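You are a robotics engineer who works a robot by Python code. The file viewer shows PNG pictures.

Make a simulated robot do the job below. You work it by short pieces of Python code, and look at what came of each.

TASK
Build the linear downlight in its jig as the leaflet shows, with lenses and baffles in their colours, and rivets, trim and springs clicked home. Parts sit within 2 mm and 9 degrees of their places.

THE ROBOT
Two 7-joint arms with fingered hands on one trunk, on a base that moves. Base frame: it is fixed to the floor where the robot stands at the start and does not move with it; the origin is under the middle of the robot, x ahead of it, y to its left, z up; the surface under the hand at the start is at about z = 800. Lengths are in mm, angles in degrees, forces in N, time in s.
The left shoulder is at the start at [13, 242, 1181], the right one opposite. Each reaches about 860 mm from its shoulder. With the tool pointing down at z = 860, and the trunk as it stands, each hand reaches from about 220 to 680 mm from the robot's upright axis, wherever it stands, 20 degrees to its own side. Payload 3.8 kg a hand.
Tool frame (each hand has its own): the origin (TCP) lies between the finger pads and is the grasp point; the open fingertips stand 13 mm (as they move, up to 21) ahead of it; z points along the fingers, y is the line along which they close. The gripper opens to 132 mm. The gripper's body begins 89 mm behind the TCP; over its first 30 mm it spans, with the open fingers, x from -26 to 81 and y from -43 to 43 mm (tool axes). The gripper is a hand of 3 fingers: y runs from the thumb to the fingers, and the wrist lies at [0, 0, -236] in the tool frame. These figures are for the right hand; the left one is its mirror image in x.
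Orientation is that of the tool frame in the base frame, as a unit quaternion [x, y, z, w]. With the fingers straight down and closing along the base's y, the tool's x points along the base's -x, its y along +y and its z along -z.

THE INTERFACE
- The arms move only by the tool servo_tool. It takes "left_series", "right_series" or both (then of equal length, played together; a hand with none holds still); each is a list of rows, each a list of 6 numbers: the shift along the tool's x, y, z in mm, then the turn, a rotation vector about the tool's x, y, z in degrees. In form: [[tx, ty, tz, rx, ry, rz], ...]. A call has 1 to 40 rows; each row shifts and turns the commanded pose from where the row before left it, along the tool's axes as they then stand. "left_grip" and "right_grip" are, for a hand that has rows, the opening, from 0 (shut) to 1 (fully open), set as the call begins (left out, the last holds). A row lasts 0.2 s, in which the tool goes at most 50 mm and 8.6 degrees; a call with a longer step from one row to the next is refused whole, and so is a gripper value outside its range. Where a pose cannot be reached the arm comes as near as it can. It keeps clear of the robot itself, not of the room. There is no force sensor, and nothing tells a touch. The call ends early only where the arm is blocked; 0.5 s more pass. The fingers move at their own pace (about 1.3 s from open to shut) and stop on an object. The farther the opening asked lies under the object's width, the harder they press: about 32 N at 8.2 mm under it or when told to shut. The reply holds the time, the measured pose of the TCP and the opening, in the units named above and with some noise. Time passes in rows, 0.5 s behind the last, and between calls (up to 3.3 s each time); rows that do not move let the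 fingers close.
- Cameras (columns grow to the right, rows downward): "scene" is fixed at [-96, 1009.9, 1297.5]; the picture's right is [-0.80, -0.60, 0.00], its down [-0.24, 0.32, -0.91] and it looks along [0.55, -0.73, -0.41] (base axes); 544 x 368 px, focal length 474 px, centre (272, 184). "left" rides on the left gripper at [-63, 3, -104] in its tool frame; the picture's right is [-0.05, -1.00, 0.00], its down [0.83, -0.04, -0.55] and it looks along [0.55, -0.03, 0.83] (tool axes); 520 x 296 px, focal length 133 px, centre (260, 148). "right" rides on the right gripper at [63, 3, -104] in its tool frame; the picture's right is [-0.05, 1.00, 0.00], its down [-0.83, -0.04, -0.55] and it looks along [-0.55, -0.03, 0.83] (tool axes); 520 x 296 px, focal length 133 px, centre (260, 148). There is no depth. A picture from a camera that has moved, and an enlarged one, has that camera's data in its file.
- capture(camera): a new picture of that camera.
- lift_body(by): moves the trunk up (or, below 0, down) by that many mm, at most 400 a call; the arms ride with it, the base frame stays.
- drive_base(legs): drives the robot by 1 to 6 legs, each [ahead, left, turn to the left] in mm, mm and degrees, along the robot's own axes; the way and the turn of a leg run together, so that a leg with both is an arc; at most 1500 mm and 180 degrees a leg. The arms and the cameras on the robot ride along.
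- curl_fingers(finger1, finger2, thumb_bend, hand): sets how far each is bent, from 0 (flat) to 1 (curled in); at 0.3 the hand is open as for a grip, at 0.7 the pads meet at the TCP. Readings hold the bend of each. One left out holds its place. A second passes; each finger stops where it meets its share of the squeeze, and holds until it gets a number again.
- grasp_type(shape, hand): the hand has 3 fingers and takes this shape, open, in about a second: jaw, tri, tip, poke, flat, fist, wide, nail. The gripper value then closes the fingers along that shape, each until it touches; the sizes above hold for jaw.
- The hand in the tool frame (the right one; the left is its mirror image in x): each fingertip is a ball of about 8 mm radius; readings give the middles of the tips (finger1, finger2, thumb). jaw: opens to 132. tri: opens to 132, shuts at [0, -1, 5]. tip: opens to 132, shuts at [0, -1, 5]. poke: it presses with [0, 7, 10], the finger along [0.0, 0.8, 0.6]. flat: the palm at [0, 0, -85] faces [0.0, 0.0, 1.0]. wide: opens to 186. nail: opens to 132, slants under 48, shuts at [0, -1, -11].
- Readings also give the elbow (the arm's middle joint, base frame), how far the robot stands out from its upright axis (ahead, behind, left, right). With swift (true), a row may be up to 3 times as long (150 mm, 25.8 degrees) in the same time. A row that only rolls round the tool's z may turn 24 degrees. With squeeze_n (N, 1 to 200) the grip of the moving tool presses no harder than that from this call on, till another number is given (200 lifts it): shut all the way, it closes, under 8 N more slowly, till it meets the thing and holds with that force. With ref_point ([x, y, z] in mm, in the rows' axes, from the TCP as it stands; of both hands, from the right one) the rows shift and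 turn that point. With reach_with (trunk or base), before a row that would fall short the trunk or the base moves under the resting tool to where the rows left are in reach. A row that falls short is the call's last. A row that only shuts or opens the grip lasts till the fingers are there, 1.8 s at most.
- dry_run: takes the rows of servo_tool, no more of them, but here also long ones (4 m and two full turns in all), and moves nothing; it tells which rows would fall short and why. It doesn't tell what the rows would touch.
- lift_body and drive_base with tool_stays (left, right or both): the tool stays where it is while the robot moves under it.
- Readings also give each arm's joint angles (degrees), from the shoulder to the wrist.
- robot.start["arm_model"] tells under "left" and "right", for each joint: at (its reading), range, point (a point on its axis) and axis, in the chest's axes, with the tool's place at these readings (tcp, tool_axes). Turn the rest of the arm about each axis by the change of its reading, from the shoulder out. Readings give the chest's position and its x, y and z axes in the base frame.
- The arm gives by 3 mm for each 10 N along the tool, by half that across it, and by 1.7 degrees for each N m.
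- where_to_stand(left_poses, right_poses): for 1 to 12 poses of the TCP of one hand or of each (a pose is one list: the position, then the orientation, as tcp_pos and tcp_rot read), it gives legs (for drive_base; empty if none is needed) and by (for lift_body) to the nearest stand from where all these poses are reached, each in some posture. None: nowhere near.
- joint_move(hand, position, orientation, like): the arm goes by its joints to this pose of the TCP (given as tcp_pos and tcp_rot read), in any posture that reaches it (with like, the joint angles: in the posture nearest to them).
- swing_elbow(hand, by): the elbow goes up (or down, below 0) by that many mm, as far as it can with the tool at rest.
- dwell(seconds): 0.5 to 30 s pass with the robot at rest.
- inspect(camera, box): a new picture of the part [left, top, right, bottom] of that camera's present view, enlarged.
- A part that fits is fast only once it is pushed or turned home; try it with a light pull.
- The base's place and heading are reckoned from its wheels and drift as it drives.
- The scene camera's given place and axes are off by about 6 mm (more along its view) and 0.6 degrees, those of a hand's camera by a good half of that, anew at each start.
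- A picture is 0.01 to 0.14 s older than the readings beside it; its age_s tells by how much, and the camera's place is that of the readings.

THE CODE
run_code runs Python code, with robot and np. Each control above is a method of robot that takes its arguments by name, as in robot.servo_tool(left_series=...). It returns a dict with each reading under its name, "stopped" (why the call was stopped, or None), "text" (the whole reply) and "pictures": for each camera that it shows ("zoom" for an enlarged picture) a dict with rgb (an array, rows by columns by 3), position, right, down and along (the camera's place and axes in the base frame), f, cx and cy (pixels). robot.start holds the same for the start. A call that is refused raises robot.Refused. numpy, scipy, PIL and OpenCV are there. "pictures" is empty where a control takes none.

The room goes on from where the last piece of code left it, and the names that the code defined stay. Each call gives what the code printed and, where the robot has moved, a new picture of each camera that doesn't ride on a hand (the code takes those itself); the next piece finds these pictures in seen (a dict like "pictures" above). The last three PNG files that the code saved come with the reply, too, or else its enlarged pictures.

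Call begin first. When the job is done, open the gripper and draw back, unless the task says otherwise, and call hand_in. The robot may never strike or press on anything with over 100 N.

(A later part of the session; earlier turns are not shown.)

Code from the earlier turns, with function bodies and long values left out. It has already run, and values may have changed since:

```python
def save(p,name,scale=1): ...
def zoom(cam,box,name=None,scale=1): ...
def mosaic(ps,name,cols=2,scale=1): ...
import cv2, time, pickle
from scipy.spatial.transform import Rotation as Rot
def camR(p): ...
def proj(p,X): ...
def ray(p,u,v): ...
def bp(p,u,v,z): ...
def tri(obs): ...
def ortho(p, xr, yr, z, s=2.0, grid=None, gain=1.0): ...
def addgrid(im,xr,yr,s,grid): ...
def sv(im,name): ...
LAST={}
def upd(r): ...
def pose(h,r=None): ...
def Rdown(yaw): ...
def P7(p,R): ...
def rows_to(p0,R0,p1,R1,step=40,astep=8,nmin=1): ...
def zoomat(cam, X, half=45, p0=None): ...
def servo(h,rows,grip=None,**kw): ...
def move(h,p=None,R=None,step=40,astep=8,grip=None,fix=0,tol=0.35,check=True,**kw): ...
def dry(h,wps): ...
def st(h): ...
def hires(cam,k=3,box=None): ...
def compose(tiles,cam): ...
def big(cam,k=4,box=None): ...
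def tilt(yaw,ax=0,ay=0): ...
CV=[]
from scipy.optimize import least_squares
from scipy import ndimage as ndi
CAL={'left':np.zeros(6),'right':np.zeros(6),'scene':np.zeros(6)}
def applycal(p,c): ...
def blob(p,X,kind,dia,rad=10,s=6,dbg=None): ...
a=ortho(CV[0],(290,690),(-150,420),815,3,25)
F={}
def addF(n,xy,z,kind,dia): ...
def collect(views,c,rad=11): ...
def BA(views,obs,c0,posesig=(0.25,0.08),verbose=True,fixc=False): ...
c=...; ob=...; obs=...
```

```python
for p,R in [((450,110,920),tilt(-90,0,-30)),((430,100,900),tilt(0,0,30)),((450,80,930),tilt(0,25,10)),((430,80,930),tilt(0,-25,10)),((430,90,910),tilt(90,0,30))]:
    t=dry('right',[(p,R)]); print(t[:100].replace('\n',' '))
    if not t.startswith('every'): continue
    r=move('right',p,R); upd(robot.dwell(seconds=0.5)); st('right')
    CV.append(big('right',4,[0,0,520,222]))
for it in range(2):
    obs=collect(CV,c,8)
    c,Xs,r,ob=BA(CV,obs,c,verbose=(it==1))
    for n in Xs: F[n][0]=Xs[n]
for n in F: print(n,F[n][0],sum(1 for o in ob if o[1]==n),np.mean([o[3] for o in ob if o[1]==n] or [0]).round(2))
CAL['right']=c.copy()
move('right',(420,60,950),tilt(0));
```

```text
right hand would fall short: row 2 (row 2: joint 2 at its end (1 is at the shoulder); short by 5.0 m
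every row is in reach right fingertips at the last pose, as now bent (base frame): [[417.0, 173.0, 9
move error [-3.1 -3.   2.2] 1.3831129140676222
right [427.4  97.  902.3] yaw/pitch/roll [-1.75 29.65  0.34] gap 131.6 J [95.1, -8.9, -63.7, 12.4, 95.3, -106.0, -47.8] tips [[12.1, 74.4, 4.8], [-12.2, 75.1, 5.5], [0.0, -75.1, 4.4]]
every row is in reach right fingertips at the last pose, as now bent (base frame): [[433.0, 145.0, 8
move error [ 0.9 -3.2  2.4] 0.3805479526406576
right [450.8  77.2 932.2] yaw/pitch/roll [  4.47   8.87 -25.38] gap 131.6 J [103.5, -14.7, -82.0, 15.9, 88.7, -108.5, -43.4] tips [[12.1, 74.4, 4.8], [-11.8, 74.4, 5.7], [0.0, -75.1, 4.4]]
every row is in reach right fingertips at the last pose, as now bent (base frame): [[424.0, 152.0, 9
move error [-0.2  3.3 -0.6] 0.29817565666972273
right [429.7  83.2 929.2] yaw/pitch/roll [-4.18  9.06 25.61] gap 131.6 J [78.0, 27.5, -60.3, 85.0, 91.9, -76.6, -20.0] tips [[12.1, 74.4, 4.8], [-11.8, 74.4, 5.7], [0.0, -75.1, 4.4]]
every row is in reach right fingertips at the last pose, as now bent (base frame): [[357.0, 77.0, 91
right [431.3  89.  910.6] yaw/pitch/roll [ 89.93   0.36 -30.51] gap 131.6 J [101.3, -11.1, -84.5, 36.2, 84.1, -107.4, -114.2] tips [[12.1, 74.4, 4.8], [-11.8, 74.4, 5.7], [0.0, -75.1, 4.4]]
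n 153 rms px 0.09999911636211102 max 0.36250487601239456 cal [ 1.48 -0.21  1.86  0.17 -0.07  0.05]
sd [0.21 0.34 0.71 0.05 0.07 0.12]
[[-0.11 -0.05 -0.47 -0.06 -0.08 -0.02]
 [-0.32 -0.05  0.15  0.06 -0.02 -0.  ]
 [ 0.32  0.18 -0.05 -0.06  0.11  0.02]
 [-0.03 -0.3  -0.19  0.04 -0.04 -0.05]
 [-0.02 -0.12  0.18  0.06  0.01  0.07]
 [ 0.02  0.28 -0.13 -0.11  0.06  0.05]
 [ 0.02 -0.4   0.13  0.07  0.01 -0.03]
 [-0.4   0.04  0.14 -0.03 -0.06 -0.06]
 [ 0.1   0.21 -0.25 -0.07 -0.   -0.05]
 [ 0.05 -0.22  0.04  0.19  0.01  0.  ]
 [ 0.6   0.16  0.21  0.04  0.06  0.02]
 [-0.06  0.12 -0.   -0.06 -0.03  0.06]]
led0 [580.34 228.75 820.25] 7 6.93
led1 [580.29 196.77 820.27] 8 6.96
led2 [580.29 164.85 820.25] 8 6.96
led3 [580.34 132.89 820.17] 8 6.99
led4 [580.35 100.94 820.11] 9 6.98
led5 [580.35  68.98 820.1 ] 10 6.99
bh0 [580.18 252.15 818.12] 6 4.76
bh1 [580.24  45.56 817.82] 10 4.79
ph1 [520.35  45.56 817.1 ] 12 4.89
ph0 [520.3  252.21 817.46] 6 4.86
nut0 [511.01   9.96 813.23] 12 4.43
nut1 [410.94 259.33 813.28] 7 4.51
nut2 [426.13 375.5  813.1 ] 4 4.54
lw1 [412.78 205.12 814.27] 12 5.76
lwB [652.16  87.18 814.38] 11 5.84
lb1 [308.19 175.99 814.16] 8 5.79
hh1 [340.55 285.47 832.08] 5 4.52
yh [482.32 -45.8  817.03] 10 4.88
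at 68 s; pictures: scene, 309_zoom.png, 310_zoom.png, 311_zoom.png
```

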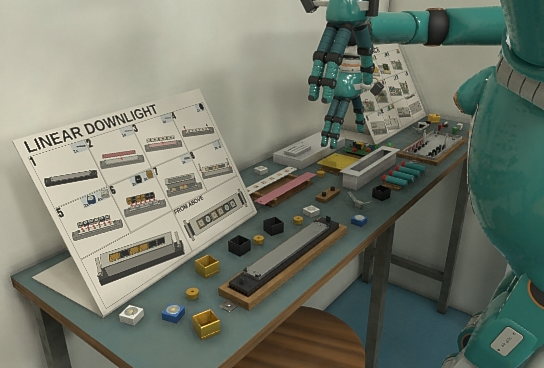

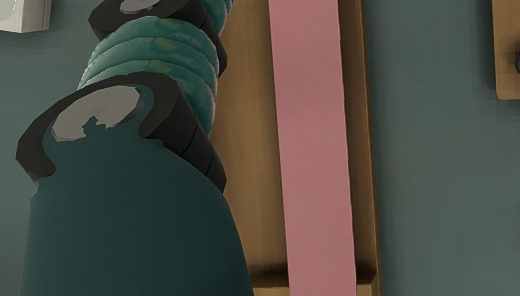

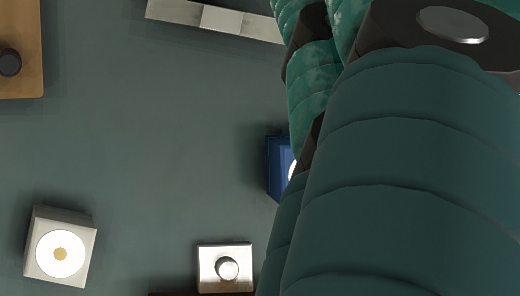

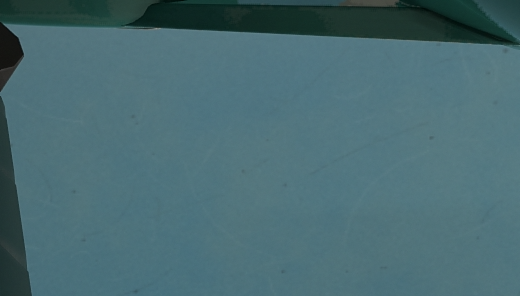

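```python
move('right',(380,-250,1000),tilt(0)); st('right')
for yaw in (90,-90):
    print(dry('left',[((380,300,1000),tilt(yaw/2)),((380,300,930),tilt(yaw))]))
print(dry('left',[((380,300,1000),tilt(0)),((450,200,930),tilt(0))]))
print(LAST['left_joint angles'])
sv(np.zeros((8,8,3),np.uint8),'z.png')
```

```text
move error [ 1.1 -0.8  2.9] 0.11459152082900123
right [ 381.1 -250.8 1002.9] yaw/pitch/roll [ 0.    0.11 -0.  ] gap 131.6 J [75.6, 75.9, -55.6, 120.5, 96.5, -94.0, -27.8] tips [[12.1, 74.4, 4.8], [-11.8, 74.4, 5.7], [0.0, -75.1, 4.4]]
every row is in reach
left fingertips at the last pose, as now bent (base frame): [[307.0, 312.0, 926.0], [307.0, 288.0, 926.0], [456.0, 300.0, 927.0]]
every row is in reach
left fingertips at the last pose, as now bent (base frame): [[455.0, 288.0, 926.0], [455.0, 312.0, 926.0], [306.0, 300.0, 927.0]]
left hand would fall short: row 3 (row 3: joint 1, 2 at its end (1 is at the shoulder); short by 66.0 mm and 0.0 degrees; another posture of the arm reaches the last pose; with reach_with the robot looks for a place from which the rows are in reach)
left fingertips at the last pose, as now bent (base frame): [[463.0, 274.0, 926.0], [439.0, 274.0, 926.0], [451.0, 125.0, 927.0]]
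[30.9, 124.0, -2.3, 126.1, -50.5, 87.7, -53.0]
at 70 s; pictures: scene, z.png
```

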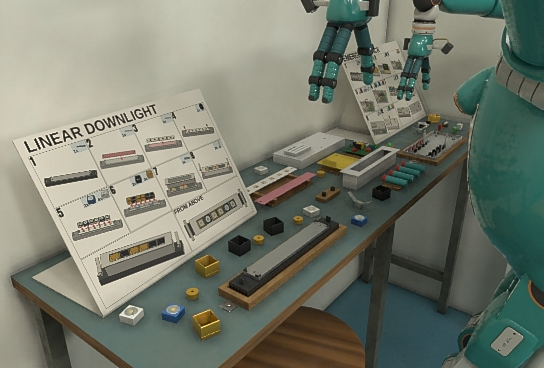

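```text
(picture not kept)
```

```python
AM=robot.start['arm_model']
def chest(r=None):
    r=r or LAST; return np.array(r['chest position']),np.array(r['chest axes']).T
def FK(h,q,ch=None):
    m=AM[h]; R=np.eye(3); t=np.zeros(3); pts=[]
    for i in range(7):
        a=np.array(m['axis'][i]); a/=np.linalg.norm(a); c0=np.array(m['point'][i])
        pts.append(R@c0+t)
        Ri=Rot.from_rotvec(a*np.radians(q[i]-m['at'][i])).as_matrix()
        t=R@(c0-Ri@c0)+t; R=R@Ri
    cp,cR=ch or chest()
    return cp+cR@(R@np.array(m['tcp'])+t),Rot.from_matrix(cR@R@np.array(m['tool_axes']).T),np.array([cp+cR@x for x in pts])
for h in('left','right'):
    p,R,pts=FK(h,LAST[h+'_joint angles']); print(p-pose(h)[0],np.degrees((R.inv()*pose(h)[1]).magnitude()),pts[3],LAST[h+'_elbow'])
def IK(h,p,R,q0,ch=None,w=0.02):
    rg=np.array(AM[h]['range']); q0=np.clip(q0,rg[:,0]+1,rg[:,1]-1)
    def res(q):
        a,B,_=FK(h,q,ch); return np.concatenate([a-p,(B.inv()*R).as_rotvec(degrees=True)*3,w*(q-q0)])
    s=least_squares(res,q0,bounds=(rg[:,0],rg[:,1])); return s.x,np.linalg.norm(res(s.x)[:6])
rng=np.random.default_rng(0)
for k in range(14):
    rg=np.array(AM['left']['range']); q,e=IK('left',np.array([380,250,1000.]),tilt(0),rng.uniform(rg[:,0],rg[:,1])*0.7)
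    if e<2: print(q.round(0),FK('left',q)[2][3])
```

```text
[ 0.07 -1.43  0.52] 0.03227721063834725 [  15.68  508.51 1363.27] [15.9, 512.0, 1363.6]
[-0.35 -0.27 -0.41] 0.2091563924860004 [ 215.7  -499.47 1214.55] [215.3, -496.4, 1215.3]
[ 136.  -23.  134.  120.   79.   78. -155.] [ 229.62   -2.45 1291.87]
[ 56.  61. -27. 120. -94. 115. -28.] [ 228.79  476.26 1112.21]
[ 136.  -23.  134.  120. -101.  -78.   25.] [ 229.72   -2.4  1291.74]
[-44. 145.  49. 113. 120. -61. 137.] [ 179.9   428.18 1369.03]
[  56.   61.  -27.  120.   86. -115.  152.] [ 228.92  476.15 1112.21]
[ 70.  73. -48. 120. -86.  98. -28.] [ 217.59  497.13 1191.55]
[102.  81. -90. 121. -77.  78. -31.] [ 206.37  487.07 1292.12]
[  56.   61.  -27.  120.   86. -115.  152.] [ 228.92  476.16 1112.22]
[ 69.  73. -47. 120.  94. -99. 152.] [ 218.14  496.71 1188.32]
at 70 s; pictures: none, as the robot has not moved
```

```python
def jmove(h,p,R,like=None):
    a=dict(hand=h,position=[float(x) for x in p],orientation=[float(x) for x in R.as_quat()])
    if like is not None: a['like']=[float(x) for x in like]
    r=upd(robot.joint_move(**a))
    if r['stopped']: print('STOPPED',r['stopped'])
    return r
jmove('left',(380,250,1020),tilt(0),[72,74,-50,120,-87,97,-28]); st('left')
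CVL=[]
for p,R in [((450,170,930),tilt(0)),((450,130,920),tilt(-45)),((440,100,900),tilt(-90)),((420,150,930),tilt(-90,0,-25)),((430,150,930),tilt(45)),((420,180,910),tilt(90)),((400,200,930),tilt(90,0,-25)),((440,170,940),tilt(0,20,20)),((440,170,940),tilt(0,-20,20))]:
    t=dry('left',[(p,R)]); 
    if not t.startswith('every'): print(t[:150].replace('\n',' ')); continue
    r=move('left',p,R,check=False); upd(robot.dwell(seconds=0.5)); st('left')
    CVL.append(big('left',4,[0,0,520,222]))
mosaic(CVL,'a.png',cols=3,scale=0.28)
```

```text
left [ 380.7  250.5 1019.1] yaw/pitch/roll [0.23 0.11 0.11] gap 131.8 J [73.2, 74.2, -49.5, 119.8, -82.7, 98.8, -27.4] tips [[-11.7, 74.4, 4.9], [11.8, 73.9, 5.6], [-0.6, -74.5, 3.7]]
left [450.7 168.5 932.7] yaw/pitch/roll [-0.34 -0.11 -0.11] gap 131.8 J [73.6, 53.6, -59.0, 103.4, -97.3, 94.4, -27.3] tips [[-11.7, 74.4, 4.9], [11.8, 73.9, 5.6], [-0.6, -74.5, 3.7]]
left [447.4 129.7 919.7] yaw/pitch/roll [-44.82   0.04  -0.11] gap 131.8 J [76.0, 48.2, -62.8, 101.4, -98.2, 92.8, -67.9] tips [[-11.7, 74.4, 4.9], [11.8, 73.9, 5.6], [-0.6, -74.5, 3.7]]
left [441.4 100.4 898.4] yaw/pitch/roll [-89.84   0.    -0.  ] gap 131.8 J [77.3, 44.2, -67.1, 100.2, -99.4, 90.1, -109.4] tips [[-11.7, 74.4, 4.9], [11.8, 73.9, 5.6], [-0.6, -74.5, 3.7]]
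left [420.8 150.5 931.4] yaw/pitch/roll [-90.43  -0.07 -24.83] gap 131.8 J [61.4, 64.8, -51.9, 110.8, -85.0, 72.3, -125.7] tips [[-11.7, 74.4, 4.9], [11.8, 73.9, 5.6], [-0.6, -74.5, 3.7]]
left [430.8 149.1 929.1] yaw/pitch/roll [45.18  0.04  0.11] gap 131.8 J [71.8, 51.1, -57.0, 106.9, -98.9, 97.0, 23.0] tips [[-11.7, 74.4, 4.9], [11.8, 73.9, 5.6], [-0.6, -74.5, 3.7]]
left [418.5 180.5 910.4] yaw/pitch/roll [89.84 -0.08 -0.08] gap 131.8 J [66.5, 55.4, -55.4, 110.5, -100.7, 95.4, 65.6] tips [[-11.7, 74.4, 4.9], [11.8, 73.9, 5.6], [-0.6, -74.5, 3.7]]
left [400.5 201.  930.8] yaw/pitch/roll [89.89  0.14 24.99] gap 131.8 J [84.7, 49.3, -76.6, 110.5, -99.0, 107.7, 78.2] tips [[-11.7, 74.4, 4.9], [11.8, 73.9, 5.6], [-0.6, -74.5, 3.7]]
left [439.9 168.3 939.3] yaw/pitch/roll [  7.33  18.69 -21.32] gap 131.8 J [73.5, 56.8, -61.6, 86.1, -68.3, 89.2, -43.1] tips [[-11.7, 74.4, 4.9], [11.8, 73.9, 5.6], [-0.6, -74.5, 3.7]]
left [439.6 171.  939.2] yaw/pitch/roll [-6.9 18.8 20.8] gap 131.8 J [94.2, 40.1, -86.5, 79.8, -78.4, 104.5, -35.1] tips [[-11.7, 74.4, 4.9], [11.8, 73.9, 5.6], [-0.6, -74.5, 3.7]]
at 94 s; pictures: scene, a.png
```

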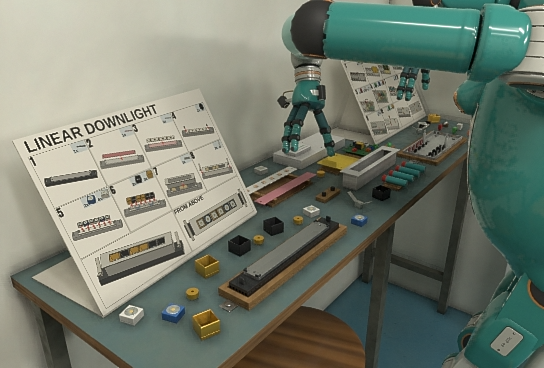

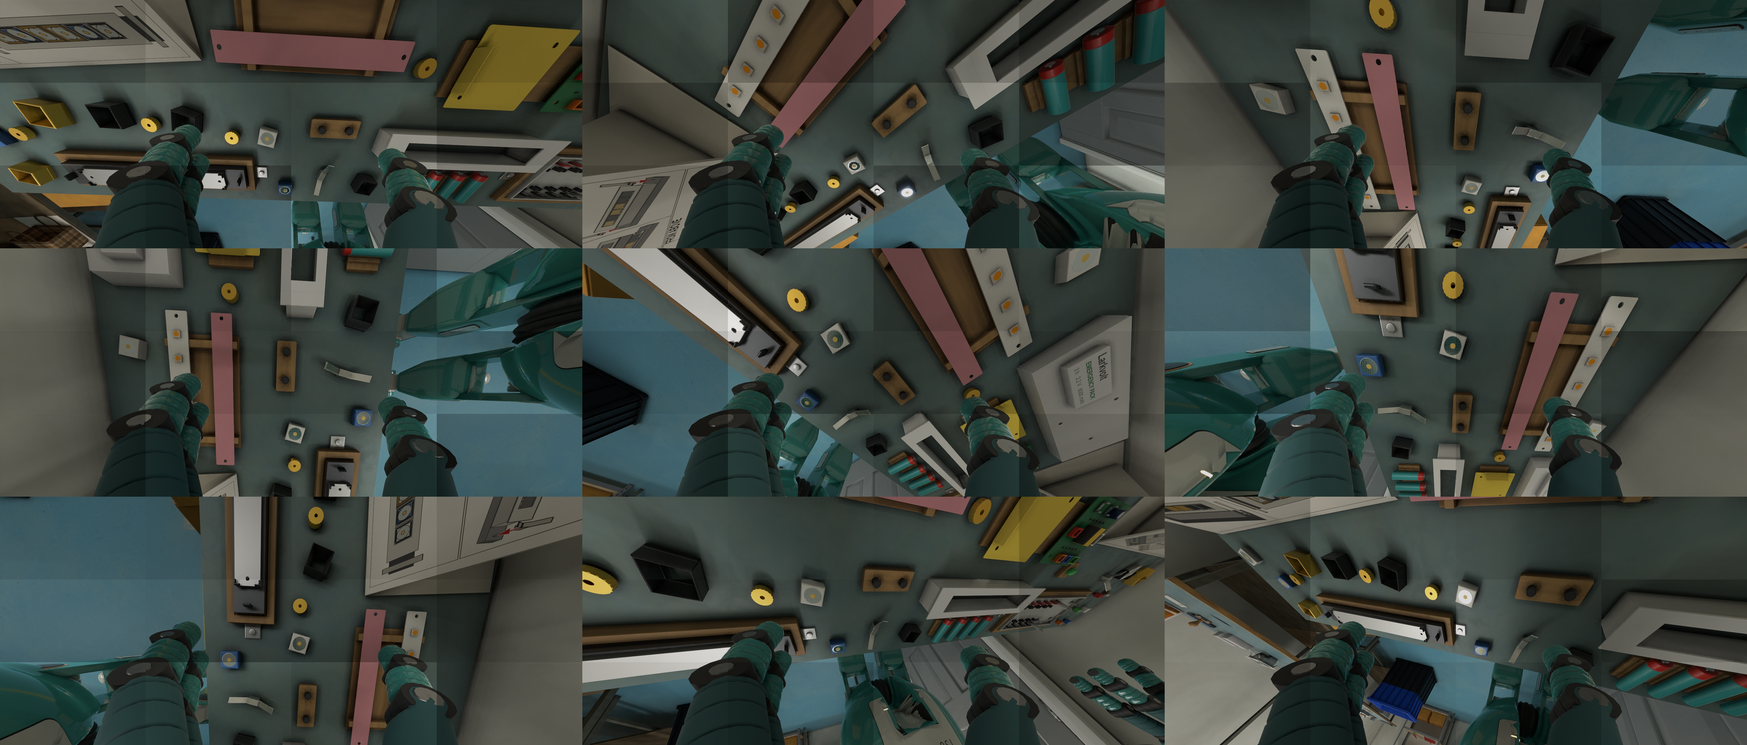

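```python
cl=np.zeros(6)
for it in range(3):
    obsL=collect(CVL,cl,11 if it==0 else 8)
    cl,XsL,r,ob=BA(CVL,obsL,cl,verbose=(it==2))
for n in XsL: print(n,XsL[n]-F[n][0],sum(1 for o in ob if o[1]==n))
# joint
obsR=collect(CV,CAL['right'],8)
names=list(F); views=CV+CVL; allobs=obsR+[(o[0]+len(CV),)+o[1:] for o in obsL]
def res(x):
    Xs=x[12:12+3*len(names)].reshape(-1,3); D=x[12+3*len(names):].reshape(-1,6)
    qs=[applycal(applycal(p,x[:6] if i<len(CV) else x[6:12]),D[i]) for i,p in enumerate(views)]
    r=[(proj(qs[vi],Xs[names.index(n)])[0]-uv)/0.25 for vi,n,uv,_ in allobs]
    return np.concatenate(r+[(D[:,:3]/.25).ravel(),(D[:,3:]/.08).ravel(),x[:12]/10])
s=least_squares(res,np.concatenate([CAL['right'],cl,np.concatenate([F[n][0] for n in names]),np.zeros(6*len(views))]),loss='soft_l1')
x=s.x; print(x[:6],x[6:12],np.sqrt(np.diag(np.linalg.pinv(s.jac.T@s.jac)))[:12])
CAL['right']=x[:6].copy();CAL['left']=x[6:12].copy()
for n,X in zip(names,x[12:12+3*len(names)].reshape(-1,3)): F[n][0]=X; print(n,X)
```

```text
n 86 rms px 0.1198446858217037 max 0.5245223914419057 cal [-1.59  0.58 11.6  -0.07 -0.11  0.1 ]
sd [0.25 0.35 0.87 0.05 0.08 0.13]
[[-0.89  0.12  0.05 -0.04 -0.06 -0.  ]
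 [ 0.38  0.21 -0.1  -0.1   0.14 -0.01]
 [-0.14 -0.09  0.04  0.04 -0.08 -0.01]
 [ 0.07 -0.14  0.86  0.05  0.05  0.01]
 [ 0.07 -0.16 -0.54  0.07 -0.03  0.08]
 [-0.03  0.07  0.02 -0.03 -0.   -0.04]
 [ 0.02  0.01  0.03 -0.    0.03  0.02]
 [ 0.06 -0.35 -0.12  0.13  0.02  0.01]
 [-0.03  0.31  0.04 -0.19 -0.02 -0.04]]
bh0 [-0.09  0.94 -1.1 ] 4
bh1 [-0.04 -0.25 -0.89] 4
hh1 [-1.33  0.89 -0.95] 7
lb1 [-1.43  0.43 -1.03] 8
led0 [-0.21  0.77 -0.94] 4
led1 [-0.17  0.71 -0.94] 3
led2 [-0.2   0.53 -0.84] 2
led3 [-0.39  0.42 -0.37] 2
led4 [-0.13  0.1  -0.84] 3
led5 [-0.16 -0.09 -0.82] 4
lw1 [-0.99  0.6  -1.09] 9
lwB [ 0.44  0.02 -0.95] 4
nut0 [-0.44 -0.39 -0.88] 5
nut1 [-0.94  0.81 -1.03] 9
nut2 [-0.99  0.99 -0.86] 5
ph0 [-0.32  0.96 -1.27] 5
ph1 [-0.45 -0.2  -0.84] 5
yh [-0.56 -0.79 -1.01] 3
[ 1.47 -0.16  1.06  0.18 -0.01 -0.08] [-1.61  0.77 11.01 -0.08 -0.05 -0.02] [0.18 0.23 0.41 0.04 0.05 0.07 0.24 0.25 0.41 0.04 0.05 0.07]
led0 [580.39 229.9  819.88]
led1 [580.48 197.8  819.84]
led2 [580.54 165.7  819.86]
led3 [580.63 133.59 819.85]
led4 [580.71 101.47 819.81]
led5 [580.75  69.35 819.83]
bh0 [580.27 253.48 817.64]
bh1 [580.76  45.81 817.51]
ph1 [520.56  45.68 816.84]
ph0 [520.07 253.41 816.94]
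nut0 [511.3    9.88 812.91]
nut1 [410.1  260.12 812.94]
nut2 [424.97 376.43 813.06]
lw1 [412.07 205.71 813.91]
lwB [653.    87.84 813.97]
lb1 [307.09 176.16 813.83]
hh1 [339.33 286.13 831.92]
yh [482.63 -46.27 816.66]
at 94 s; pictures: none, as the robot has not moved
```

```python
for p,R in [((345,240,920),tilt(90)),((345,330,920),tilt(90)),((345,440,920),tilt(90)),((360,560,940),tilt(90)),((340,560,930),tilt(0)),((320,400,920),tilt(0)),((345,540,920),tilt(-90)),((345,380,910),tilt(-90))]:
    t=dry('left',[(p,R)]); 
    if not t.startswith('every'): print(t[:150].replace('\n',' ')); continue
    r=move('left',p,R,check=False); upd(robot.dwell(seconds=0.5)); st('left')
    CVL.append(big('left',4,[0,0,520,222]))
def C(p): return applycal(p,CAL[p['cam']])
a=ortho(C(CVL[-4]),(280,480),(220,720),815,3.4,25)
b=ortho(C(CVL[-3]),(280,480),(220,720),832,3.4,25)
sv(np.vstack([a,b]),'a.png')
```

```text
left [345.  240.6 920.5] yaw/pitch/roll [89.68  0.08  0.08] gap 131.8 J [90.1, 78.3, -89.9, 129.0, -90.4, 71.5, 68.7] tips [[-11.7, 74.4, 4.9], [11.8, 73.9, 5.6], [-0.6, -74.5, 3.7]]
left [344.5 329.3 919.1] yaw/pitch/roll [90.    0.16  0.16] gap 131.8 J [85.4, 91.9, -89.8, 126.2, -88.5, 69.4, 51.7] tips [[-11.7, 74.4, 4.9], [11.8, 73.9, 5.6], [-0.6, -74.5, 3.7]]
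left [345.6 440.5 920.8] yaw/pitch/roll [90.24 -0.32  0.16] gap 131.8 J [80.0, 103.1, -89.6, 116.0, -83.5, 66.6, 28.7] tips [[-11.7, 74.4, 4.9], [11.8, 73.9, 5.6], [-0.6, -74.5, 3.7]]
left [357.8 560.4 940.9] yaw/pitch/roll [90.16  0.16 -0.16] gap 131.8 J [76.6, 105.1, -88.1, 94.6, -74.2, 69.9, 3.3] tips [[-11.7, 74.4, 4.9], [11.8, 73.9, 5.6], [-0.6, -74.5, 3.7]]
left [341.5 560.4 930.1] yaw/pitch/roll [-0.46  0.   -0.11] gap 131.8 J [70.0, 107.5, -84.0, 97.9, -74.5, 67.0, -86.9] tips [[-11.7, 74.4, 4.9], [11.8, 73.9, 5.6], [-0.6, -74.5, 3.7]]
left [322.  399.1 919. ] yaw/pitch/roll [ 0.11 -0.11  0.23] gap 131.8 J [70.5, 102.8, -78.2, 125.2, -86.9, 68.0, -51.1] tips [[-11.7, 74.4, 4.9], [11.8, 73.9, 5.6], [-0.6, -74.5, 3.7]]
left [343.1 541.3 919.7] yaw/pitch/roll [-89.68   0.08  -0.08] gap 131.8 J [63.0, 106.1, -76.7, 100.5, -76.5, 66.5, -172.0] tips [[-11.7, 74.4, 4.9], [11.8, 73.9, 5.6], [-0.6, -74.5, 3.7]]
left [344.3 380.3 909.7] yaw/pitch/roll [-90.24   0.    -0.  ] gap 131.8 J [72.4, 96.6, -79.5, 121.8, -88.2, 69.1, -138.6] tips [[-11.7, 74.4, 4.9], [11.8, 73.9, 5.6], [-0.6, -74.5, 3.7]]
at 112 s; pictures: scene, a.png
```

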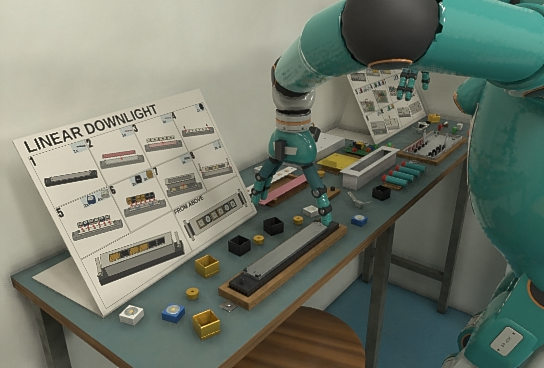

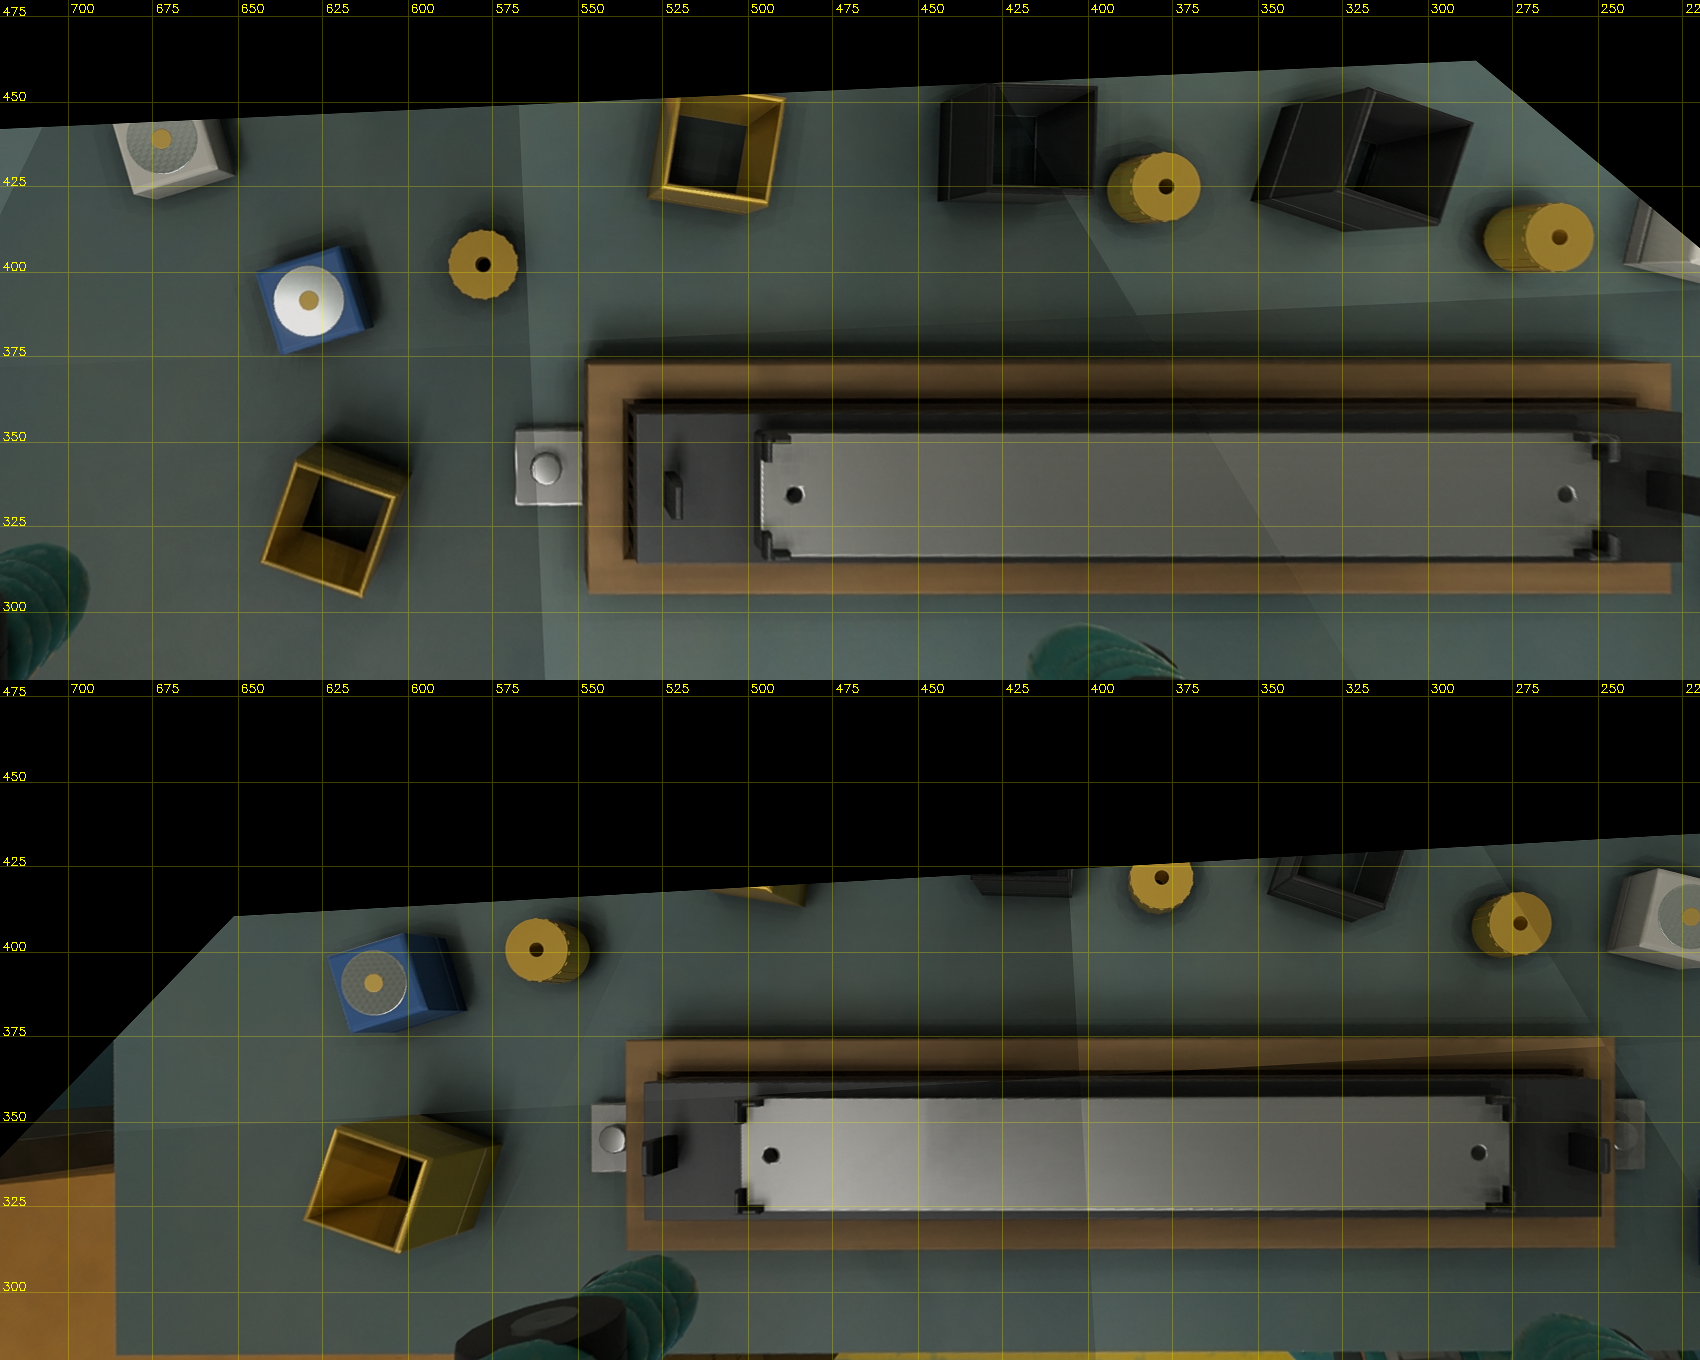

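```python
F['hh0']=[np.array([340,493.3,832.]),'hole',4.5];F['nut3']=[np.array([402,578,813.]),'hole',4.4]
F['lb0']=[np.array([392,629,814.]),'orange',6];F['lw0']=[np.array([439,672,814.]),'orange',6]
obsR=collect(CV,CAL['right'],8);obsL=collect(CVL,CAL['left'],8)
names=list(F); views=CV+CVL; allobs=obsR+[(o[0]+len(CV),)+o[1:] for o in obsL]
byv=[[o for o in allobs if o[0]==i] for i in range(len(views))]
def res(x):
    Xs=x[14:14+3*len(names)].reshape(-1,3); D=x[14+3*len(names):].reshape(-1,6); r=[]
    for i,p in enumerate(views):
        if not byv[i]: continue
        q=applycal(applycal(p,x[:7] if i<len(CV) else x[7:14]),D[i])
        r.append(((proj(q,Xs[[names.index(o[1]) for o in byv[i]]])[0]-np.array([o[2] for o in byv[i]]))/0.2).ravel())
    return np.concatenate(r+[(D[:,:3]/.35).ravel(),(D[:,3:]/.1).ravel(),x[:14]/10])
s=least_squares(res,np.concatenate([CAL['right'],[0],CAL['left'],[0],np.concatenate([F[n][0] for n in names]),np.zeros(6*len(views))]),loss='soft_l1')
x=s.x; print(x[:7],x[7:14],np.sqrt(np.diag(np.linalg.pinv(s.jac.T@s.jac)))[:14])
D=x[14+3*len(names):].reshape(-1,6); print(D.std(0)); print(D)
CAL['right']=x[:7].copy();CAL['left']=x[7:14].copy()
for n,X in zip(names,x[14:14+3*len(names)].reshape(-1,3)): F[n][0]=X; print(n,X)
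VIEWS=[applycal(applycal(p,CAL[p['cam']]),D[i]) for i,p in enumerate(views)]
```

```text
[ 1.45 -0.03  1.53  0.2  -0.02 -0.05 -0.03] [-1.22  0.7  11.32 -0.08 -0.06  0.01  0.05] [0.18 0.26 0.47 0.04 0.04 0.04 0.06 0.15 0.31 0.45 0.03 0.03 0.04 0.06]
[0.56 0.44 0.44 0.07 0.04 0.04]
[[-0.08 -0.34 -0.55 -0.11 -0.08 -0.02]
 [-0.35 -0.19  0.12  0.04  0.02 -0.  ]
 [ 1.08  0.5  -0.09 -0.02  0.    0.01]
 [-0.02 -0.22 -0.14  0.02 -0.01 -0.04]
 [ 0.12 -0.07  0.24  0.03  0.02  0.07]
 [-0.28  0.36 -0.21 -0.1   0.1   0.04]
 [-0.31 -0.43  0.18  0.05  0.03 -0.04]
 [-1.13  0.11  0.44 -0.03  0.03 -0.05]
 [ 0.3   0.08 -0.34 -0.05 -0.07 -0.09]
 [-0.01 -0.59 -0.02  0.1   0.01  0.01]
 [ 0.92  0.61  0.29  0.17  0.02  0.02]
 [ 0.14  0.26  0.   -0.05 -0.06  0.08]
 [-1.05  0.02 -0.14 -0.05 -0.07 -0.02]
 [ 0.15  0.52 -0.52 -0.05  0.07  0.03]
 [-1.38  0.04 -0.01 -0.02 -0.04  0.  ]
 [-0.98 -0.58  0.76  0.01  0.04 -0.  ]
 [ 0.4  -0.28 -0.76 -0.01 -0.07  0.05]
 [ 0.14  1.01  0.21  0.03 -0.02 -0.07]
 [ 0.12  0.65  0.03  0.04  0.01  0.01]
 [ 0.29 -0.62 -0.33  0.03  0.04 -0.01]
 [-0.38  0.93 -0.13 -0.14 -0.02 -0.05]
 [-0.16 -0.44  0.05  0.01  0.02  0.02]
 [-0.3  -0.36 -0.59  0.08 -0.04  0.03]
 [ 0.44  0.15  0.77  0.04  0.01 -0.  ]
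 [ 0.13  0.02 -0.89 -0.01  0.02  0.01]
 [ 0.83  0.04 -0.02  0.03 -0.01 -0.11]
 [-0.05  0.14  0.33 -0.13  0.02  0.04]
 [ 0.06 -0.02  0.58  0.01  0.03  0.03]
 [ 0.04 -0.44  0.94  0.02  0.01 -0.02]]
led0 [579.97 229.22 820.47]
led1 [580.02 197.26 820.44]
led2 [580.05 165.27 820.45]
led3 [580.11 133.3  820.44]
led4 [580.15 101.33 820.43]
led5 [580.19  69.34 820.42]
bh0 [579.87 252.71 818.25]
bh1 [580.18  45.92 818.12]
ph1 [520.23  45.82 817.46]
ph0 [519.91 252.65 817.57]
nut0 [510.99  10.19 813.54]
nut1 [410.38 259.39 813.6 ]
nut2 [425.29 375.28 813.67]
lw1 [412.33 205.19 814.65]
lwB [652.17  87.7  814.55]
lb1 [307.86 175.83 814.67]
hh1 [339.98 285.32 832.54]
yh [482.41 -45.72 817.22]
hh0 [339.59 492.17 832.56]
nut3 [402.16 576.97 813.74]
lb0 [391.46 628.1  814.88]
lw0 [439.03 671.45 814.89]
at 112 s; pictures: none, as the robot has not moved
```

```python
def plane(p,O,U,V,ur,vr,s=8,grid=5,gain=1.0):
    # image right=U, up=V ; coordinates relative to O
    O=np.array(O,float);U=np.array(U,float);V=np.array(V,float)
    W=int((ur[1]-ur[0])*s);H=int((vr[1]-vr[0])*s)
    us=ur[0]+(np.arange(W)+.5)/s; vs=vr[1]-(np.arange(H)+.5)/s
    X=O+us[None,:,None]*U+vs[:,None,None]*V
    uv,d=proj(p,X); uv[d<1]=-100
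    im=cv2.remap(np.asarray(p['rgb']).astype(np.uint8),(uv[...,0]-.5).astype(np.float32),(uv[...,1]-.5).astype(np.float32),cv2.INTER_CUBIC)
    if gain!=1: im=np.clip(255*(im/255.)**(1/gain),0,255).astype(np.uint8)
    if grid:
        ov=im.copy()
        for u in np.arange(np.ceil(ur[0]/grid)*grid,ur[1],grid): k=int(round((u-ur[0])*s-.5)); cv2.line(ov,(k,0),(k,H),(255,255,0),1)
        for v in np.arange(np.ceil(vr[0]/grid)*grid,vr[1],grid): k=int(round((vr[1]-v)*s-.5)); cv2.line(ov,(0,k),(W,k),(255,255,0),1)
        im=cv2.addWeighted(im,.78,ov,.22,0)
        for u in np.arange(np.ceil(ur[0]/grid)*grid,ur[1],grid): k=int((u-ur[0])*s); cv2.putText(im,'%d'%u,(k+2,11),0,.36,(255,255,0),1)
        for v in np.arange(np.ceil(vr[0]/grid)*grid,vr[1],grid): k=int((vr[1]-v)*s); cv2.putText(im,'%d'%v,(1,k-2),0,.36,(255,255,0),1)
    return im
def raw(p,X,half=120,scale=2,gain=1.0):
    uv,_=proj(p,X); M=np.array([[scale,0,scale*(half-uv[0])],[0,scale,scale*(half*.75-uv[1])]],float)
    im=cv2.warpAffine(np.asarray(p['rgb']).astype(np.uint8),M,(int(2*half*scale),int(1.5*half*scale)),flags=cv2.INTER_CUBIC)
    return np.clip(255*(im/255.)**(1/gain),0,255).astype(np.uint8)
n0=len(CV)
for i,p in enumerate(VIEWS): print(i,p['cam'],p['position'])
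JC=(F['hh0'][0]+F['hh1'][0])/2; print(JC)
ims=[]
for i,cy in [(n0+9,285),(n0+10,285),(n0+11,492),(n0+13,492),(n0+14,492),(n0+15,492)]:
    ims.append(ortho(VIEWS[i],(310,370),(cy-42,cy+42) ,832.5,10,5,gain=1.6))
mosaic(ims,'a.png',cols=2)
```

```text
0 right [ 338.31  102.76 1030.78]
1 right [ 409.38  126.46 1002.8 ]
2 right [ 381.8    18.37 1031.06]
3 right [ 424.9   -20.87 1003.41]
4 right [ 434.09   75.76 1075.67]
5 right [ 390.04  146.05 1032.28]
6 right [ 435.4   172.06 1001.63]
7 right [ 443.77  104.82 1097.  ]
8 right [ 423.56  103.19 1022.76]
9 right [ 404.54  125.01 1031.61]
10 right [ 385.67   43.28 1032.62]
11 right [ 426.96   86.59 1030.45]
12 left [ 505.64  173.22 1025.96]
13 left [ 490.91   93.47 1012.18]
14 left [446.    44.53 991.91]
15 left [ 425.1   138.37 1039.44]
16 left [ 466.35  192.22 1022.64]
17 left [ 414.25  236.62 1003.97]
18 left [ 395.85  211.1  1038.97]
19 left [ 521.77  205.59 1001.12]
20 left [ 523.46  143.95 1004.32]
21 left [ 340.72  296.23 1014.18]
22 left [ 339.83  385.59 1013.26]
23 left [ 339.48  497.18 1014.99]
24 left [ 353.44  615.55 1034.04]
25 left [ 396.02  564.24 1023.2 ]
26 left [ 377.31  402.38 1012.95]
27 left [ 348.43  484.63 1012.77]
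28 left [ 348.83  323.99 1003.16]
[339.79 388.75 832.55]
at 112 s; pictures: a.png
```

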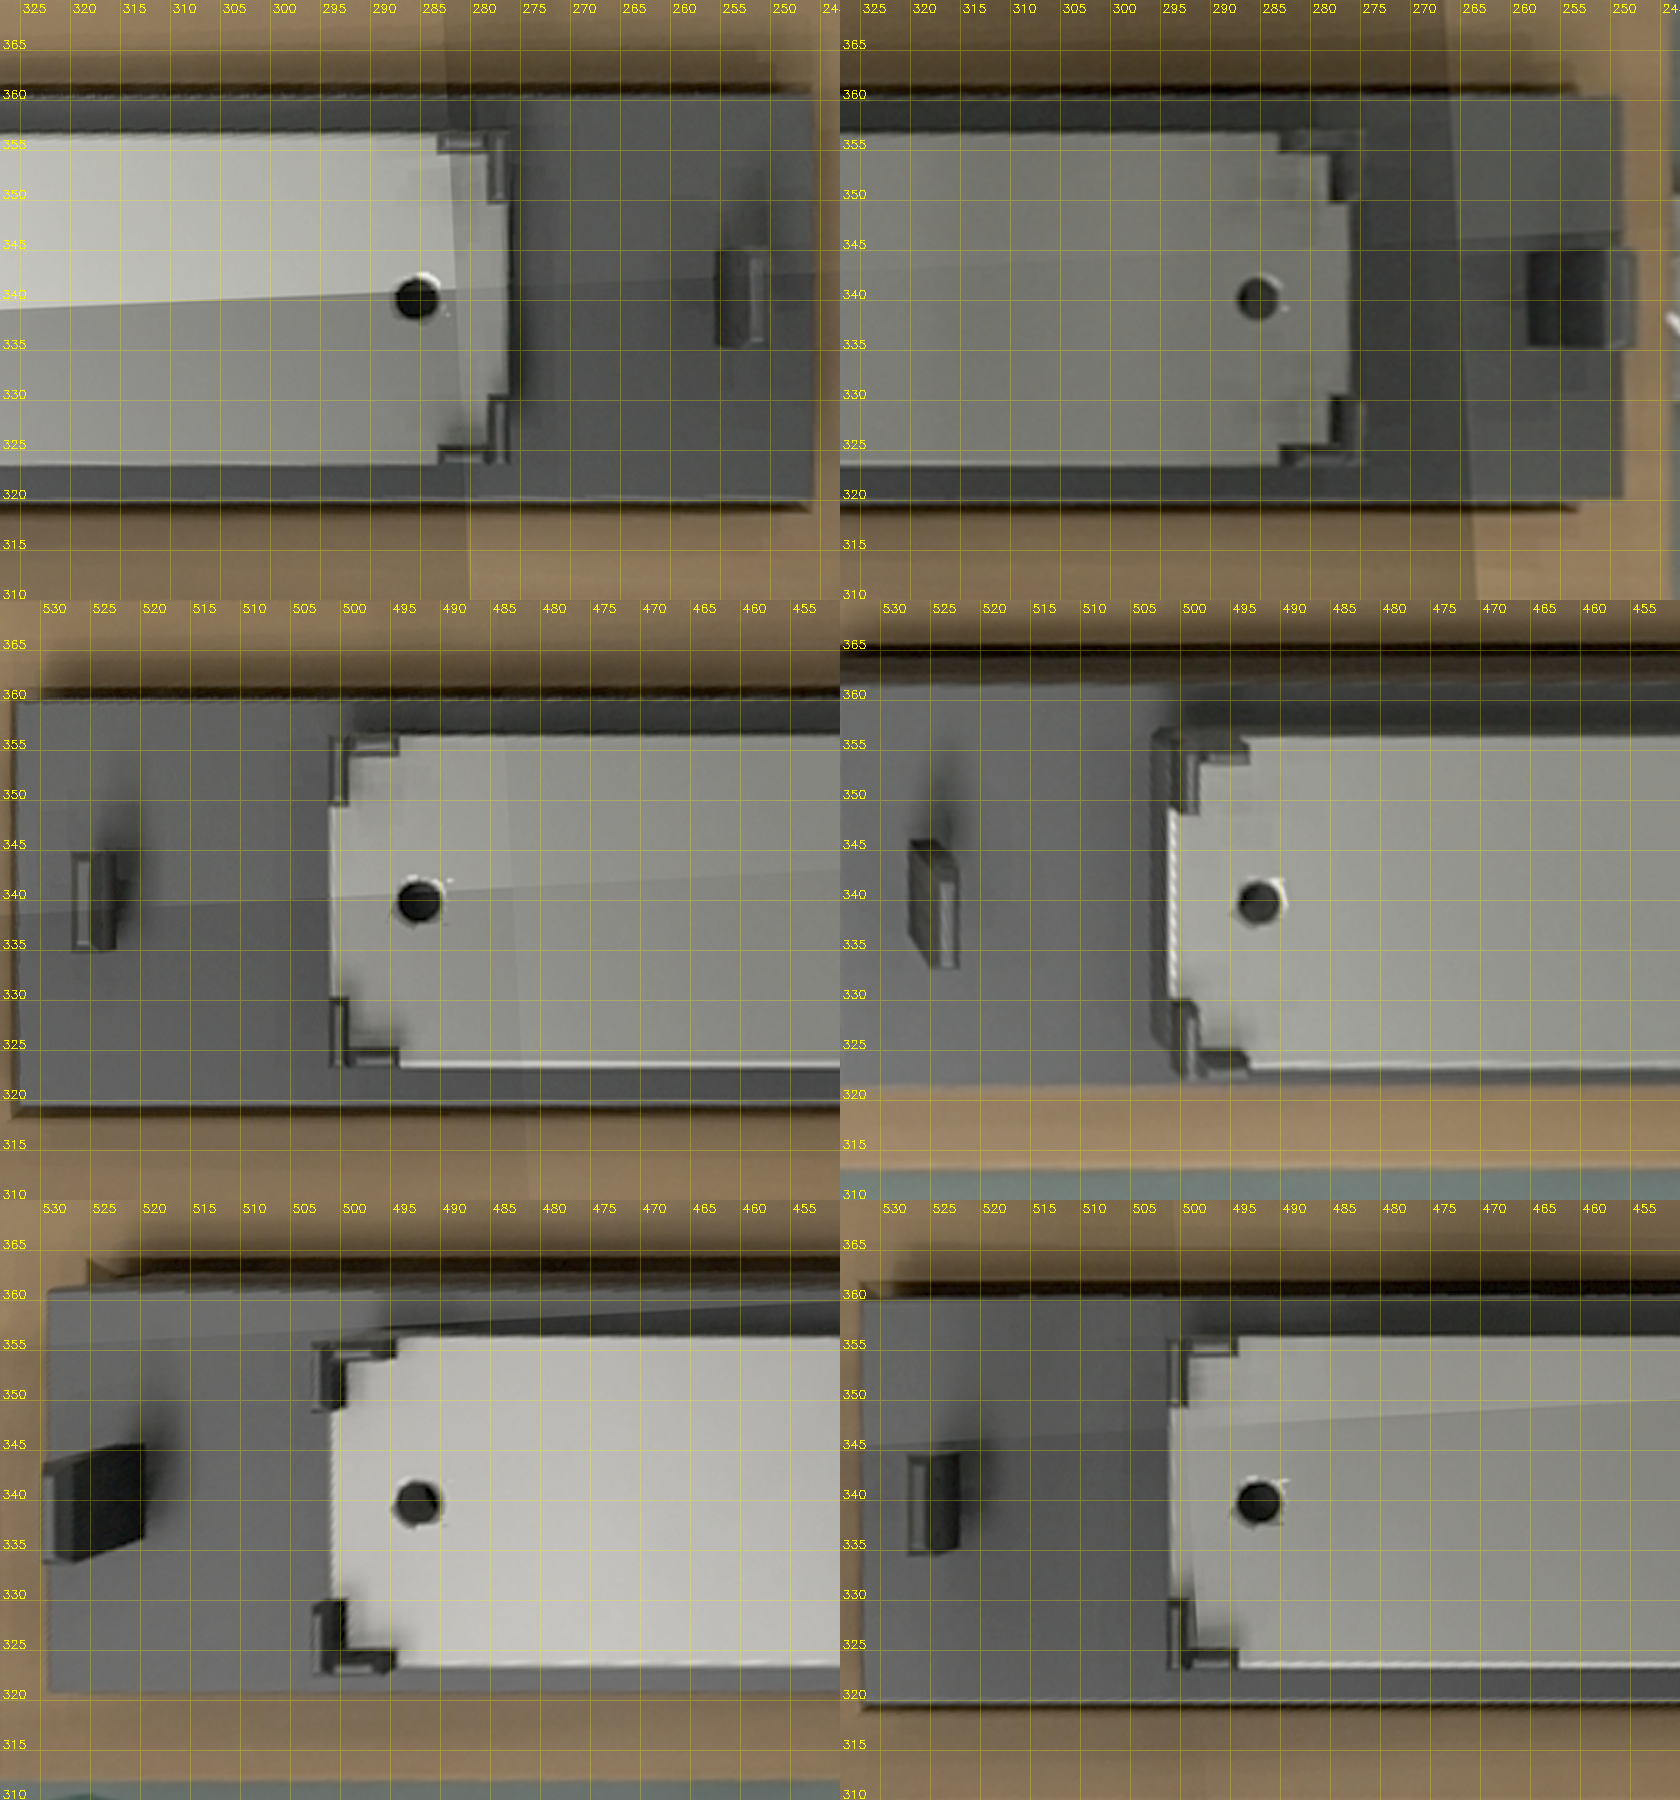

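```python
move('left',(330,380,1020),tilt(0))
upd(robot.swing_elbow(hand='left',by=-120)); st('left'); print(LAST['left_elbow'])
SB=big('scene',6,[100,120,460,360])
c=np.zeros(6)
for it in range(3):
    q=applycal(SB,c); ob=[]
    for n,(X,k,d) in F.items():
        b=blob(q,X,k,d,rad=22 if it==0 else 7)
        if b is not None and not(it==0 and n.startswith('led')): ob.append((n,b[0]))
    s=least_squares(lambda c:np.concatenate([(proj(applycal(SB,c),np.array([F[n][0] for n,_ in ob]))[0]-np.array([u for _,u in ob])).ravel(),c[:3]/8,c[3:6]/.6]),c,loss='soft_l1'); c=s.x
    print(c,len(ob),s.fun[:-6].round(1))
CAL['scene']=c.copy(); S=C(SB)
# vertical planes
a=plane(S,(340,0,0),(0,-1,0),(0,0,1),(-545,-470),(800,850),11,5,1.5)
b=plane(S,(0,525,0),(1,0,0),(0,0,1),(303,378),(800,850),11,5,1.5)
c_=plane(S,(323.4,0,0),(0,-1,0),(0,0,1),(-545,-470),(800,850),11,5,1.5)
d=plane(S,(319.2,0,0),(0,-1,0),(0,0,1),(-545,-470),(800,850),11,5,1.5)
mosaic([a,b,c_,d],'a.png')
```

```text
left [ 331.3  379.4 1021. ] yaw/pitch/roll [-0.   -0.23 -0.11] gap 131.8 J [31.0, 86.1, -5.0, 122.3, -83.1, 105.3, -46.7] tips [[-11.7, 74.4, 4.9], [11.8, 73.9, 5.6], [-0.6, -74.5, 3.7]]
[101.6, 552.1, 1176.0]
[ 2.01 -0.94  3.68 -0.13 -0.68 -0.43] 12 [ 0.2  0.   0.2  0.2 -0.5 -0.  -1.3 -0.1 -0.   0.1  0.4  0.   0.1 -0.  -0.1  0.2  0.2 -0.1  0.3 -0.3 -0.1 -0.   0.   0.1]
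[ 1.9  -0.84  3.8  -0.12 -0.67 -0.43] 20 [-0.5  0.  -0.4 -0.   0.3 -0.1  0.3 -0.1  0.2 -0.   0.1  0.   0.1  0.2 -0.7 -0.   0.  -0.1 -0.1  0.2 -0.5  0.3 -0.   0.   0.3  0.   0.2 -0.1 -0.1  0.1  0.1
 -0.1  0.3 -0.3  0.6 -0.5 -0.1  0.1 -0.   0.2]
[ 1.89 -0.82  3.83 -0.12 -0.67 -0.43] 20 [-0.5  0.  -0.4 -0.   0.3 -0.1  0.3 -0.1  0.2 -0.   0.1  0.   0.1  0.2 -0.7 -0.   0.  -0.1 -0.1  0.2 -0.5  0.3 -0.   0.   0.3  0.   0.2 -0.1 -0.1  0.2  0.1
 -0.1  0.3 -0.3  0.6 -0.5 -0.1  0.1 -0.   0.2]
at 117 s; pictures: scene, a.png
```

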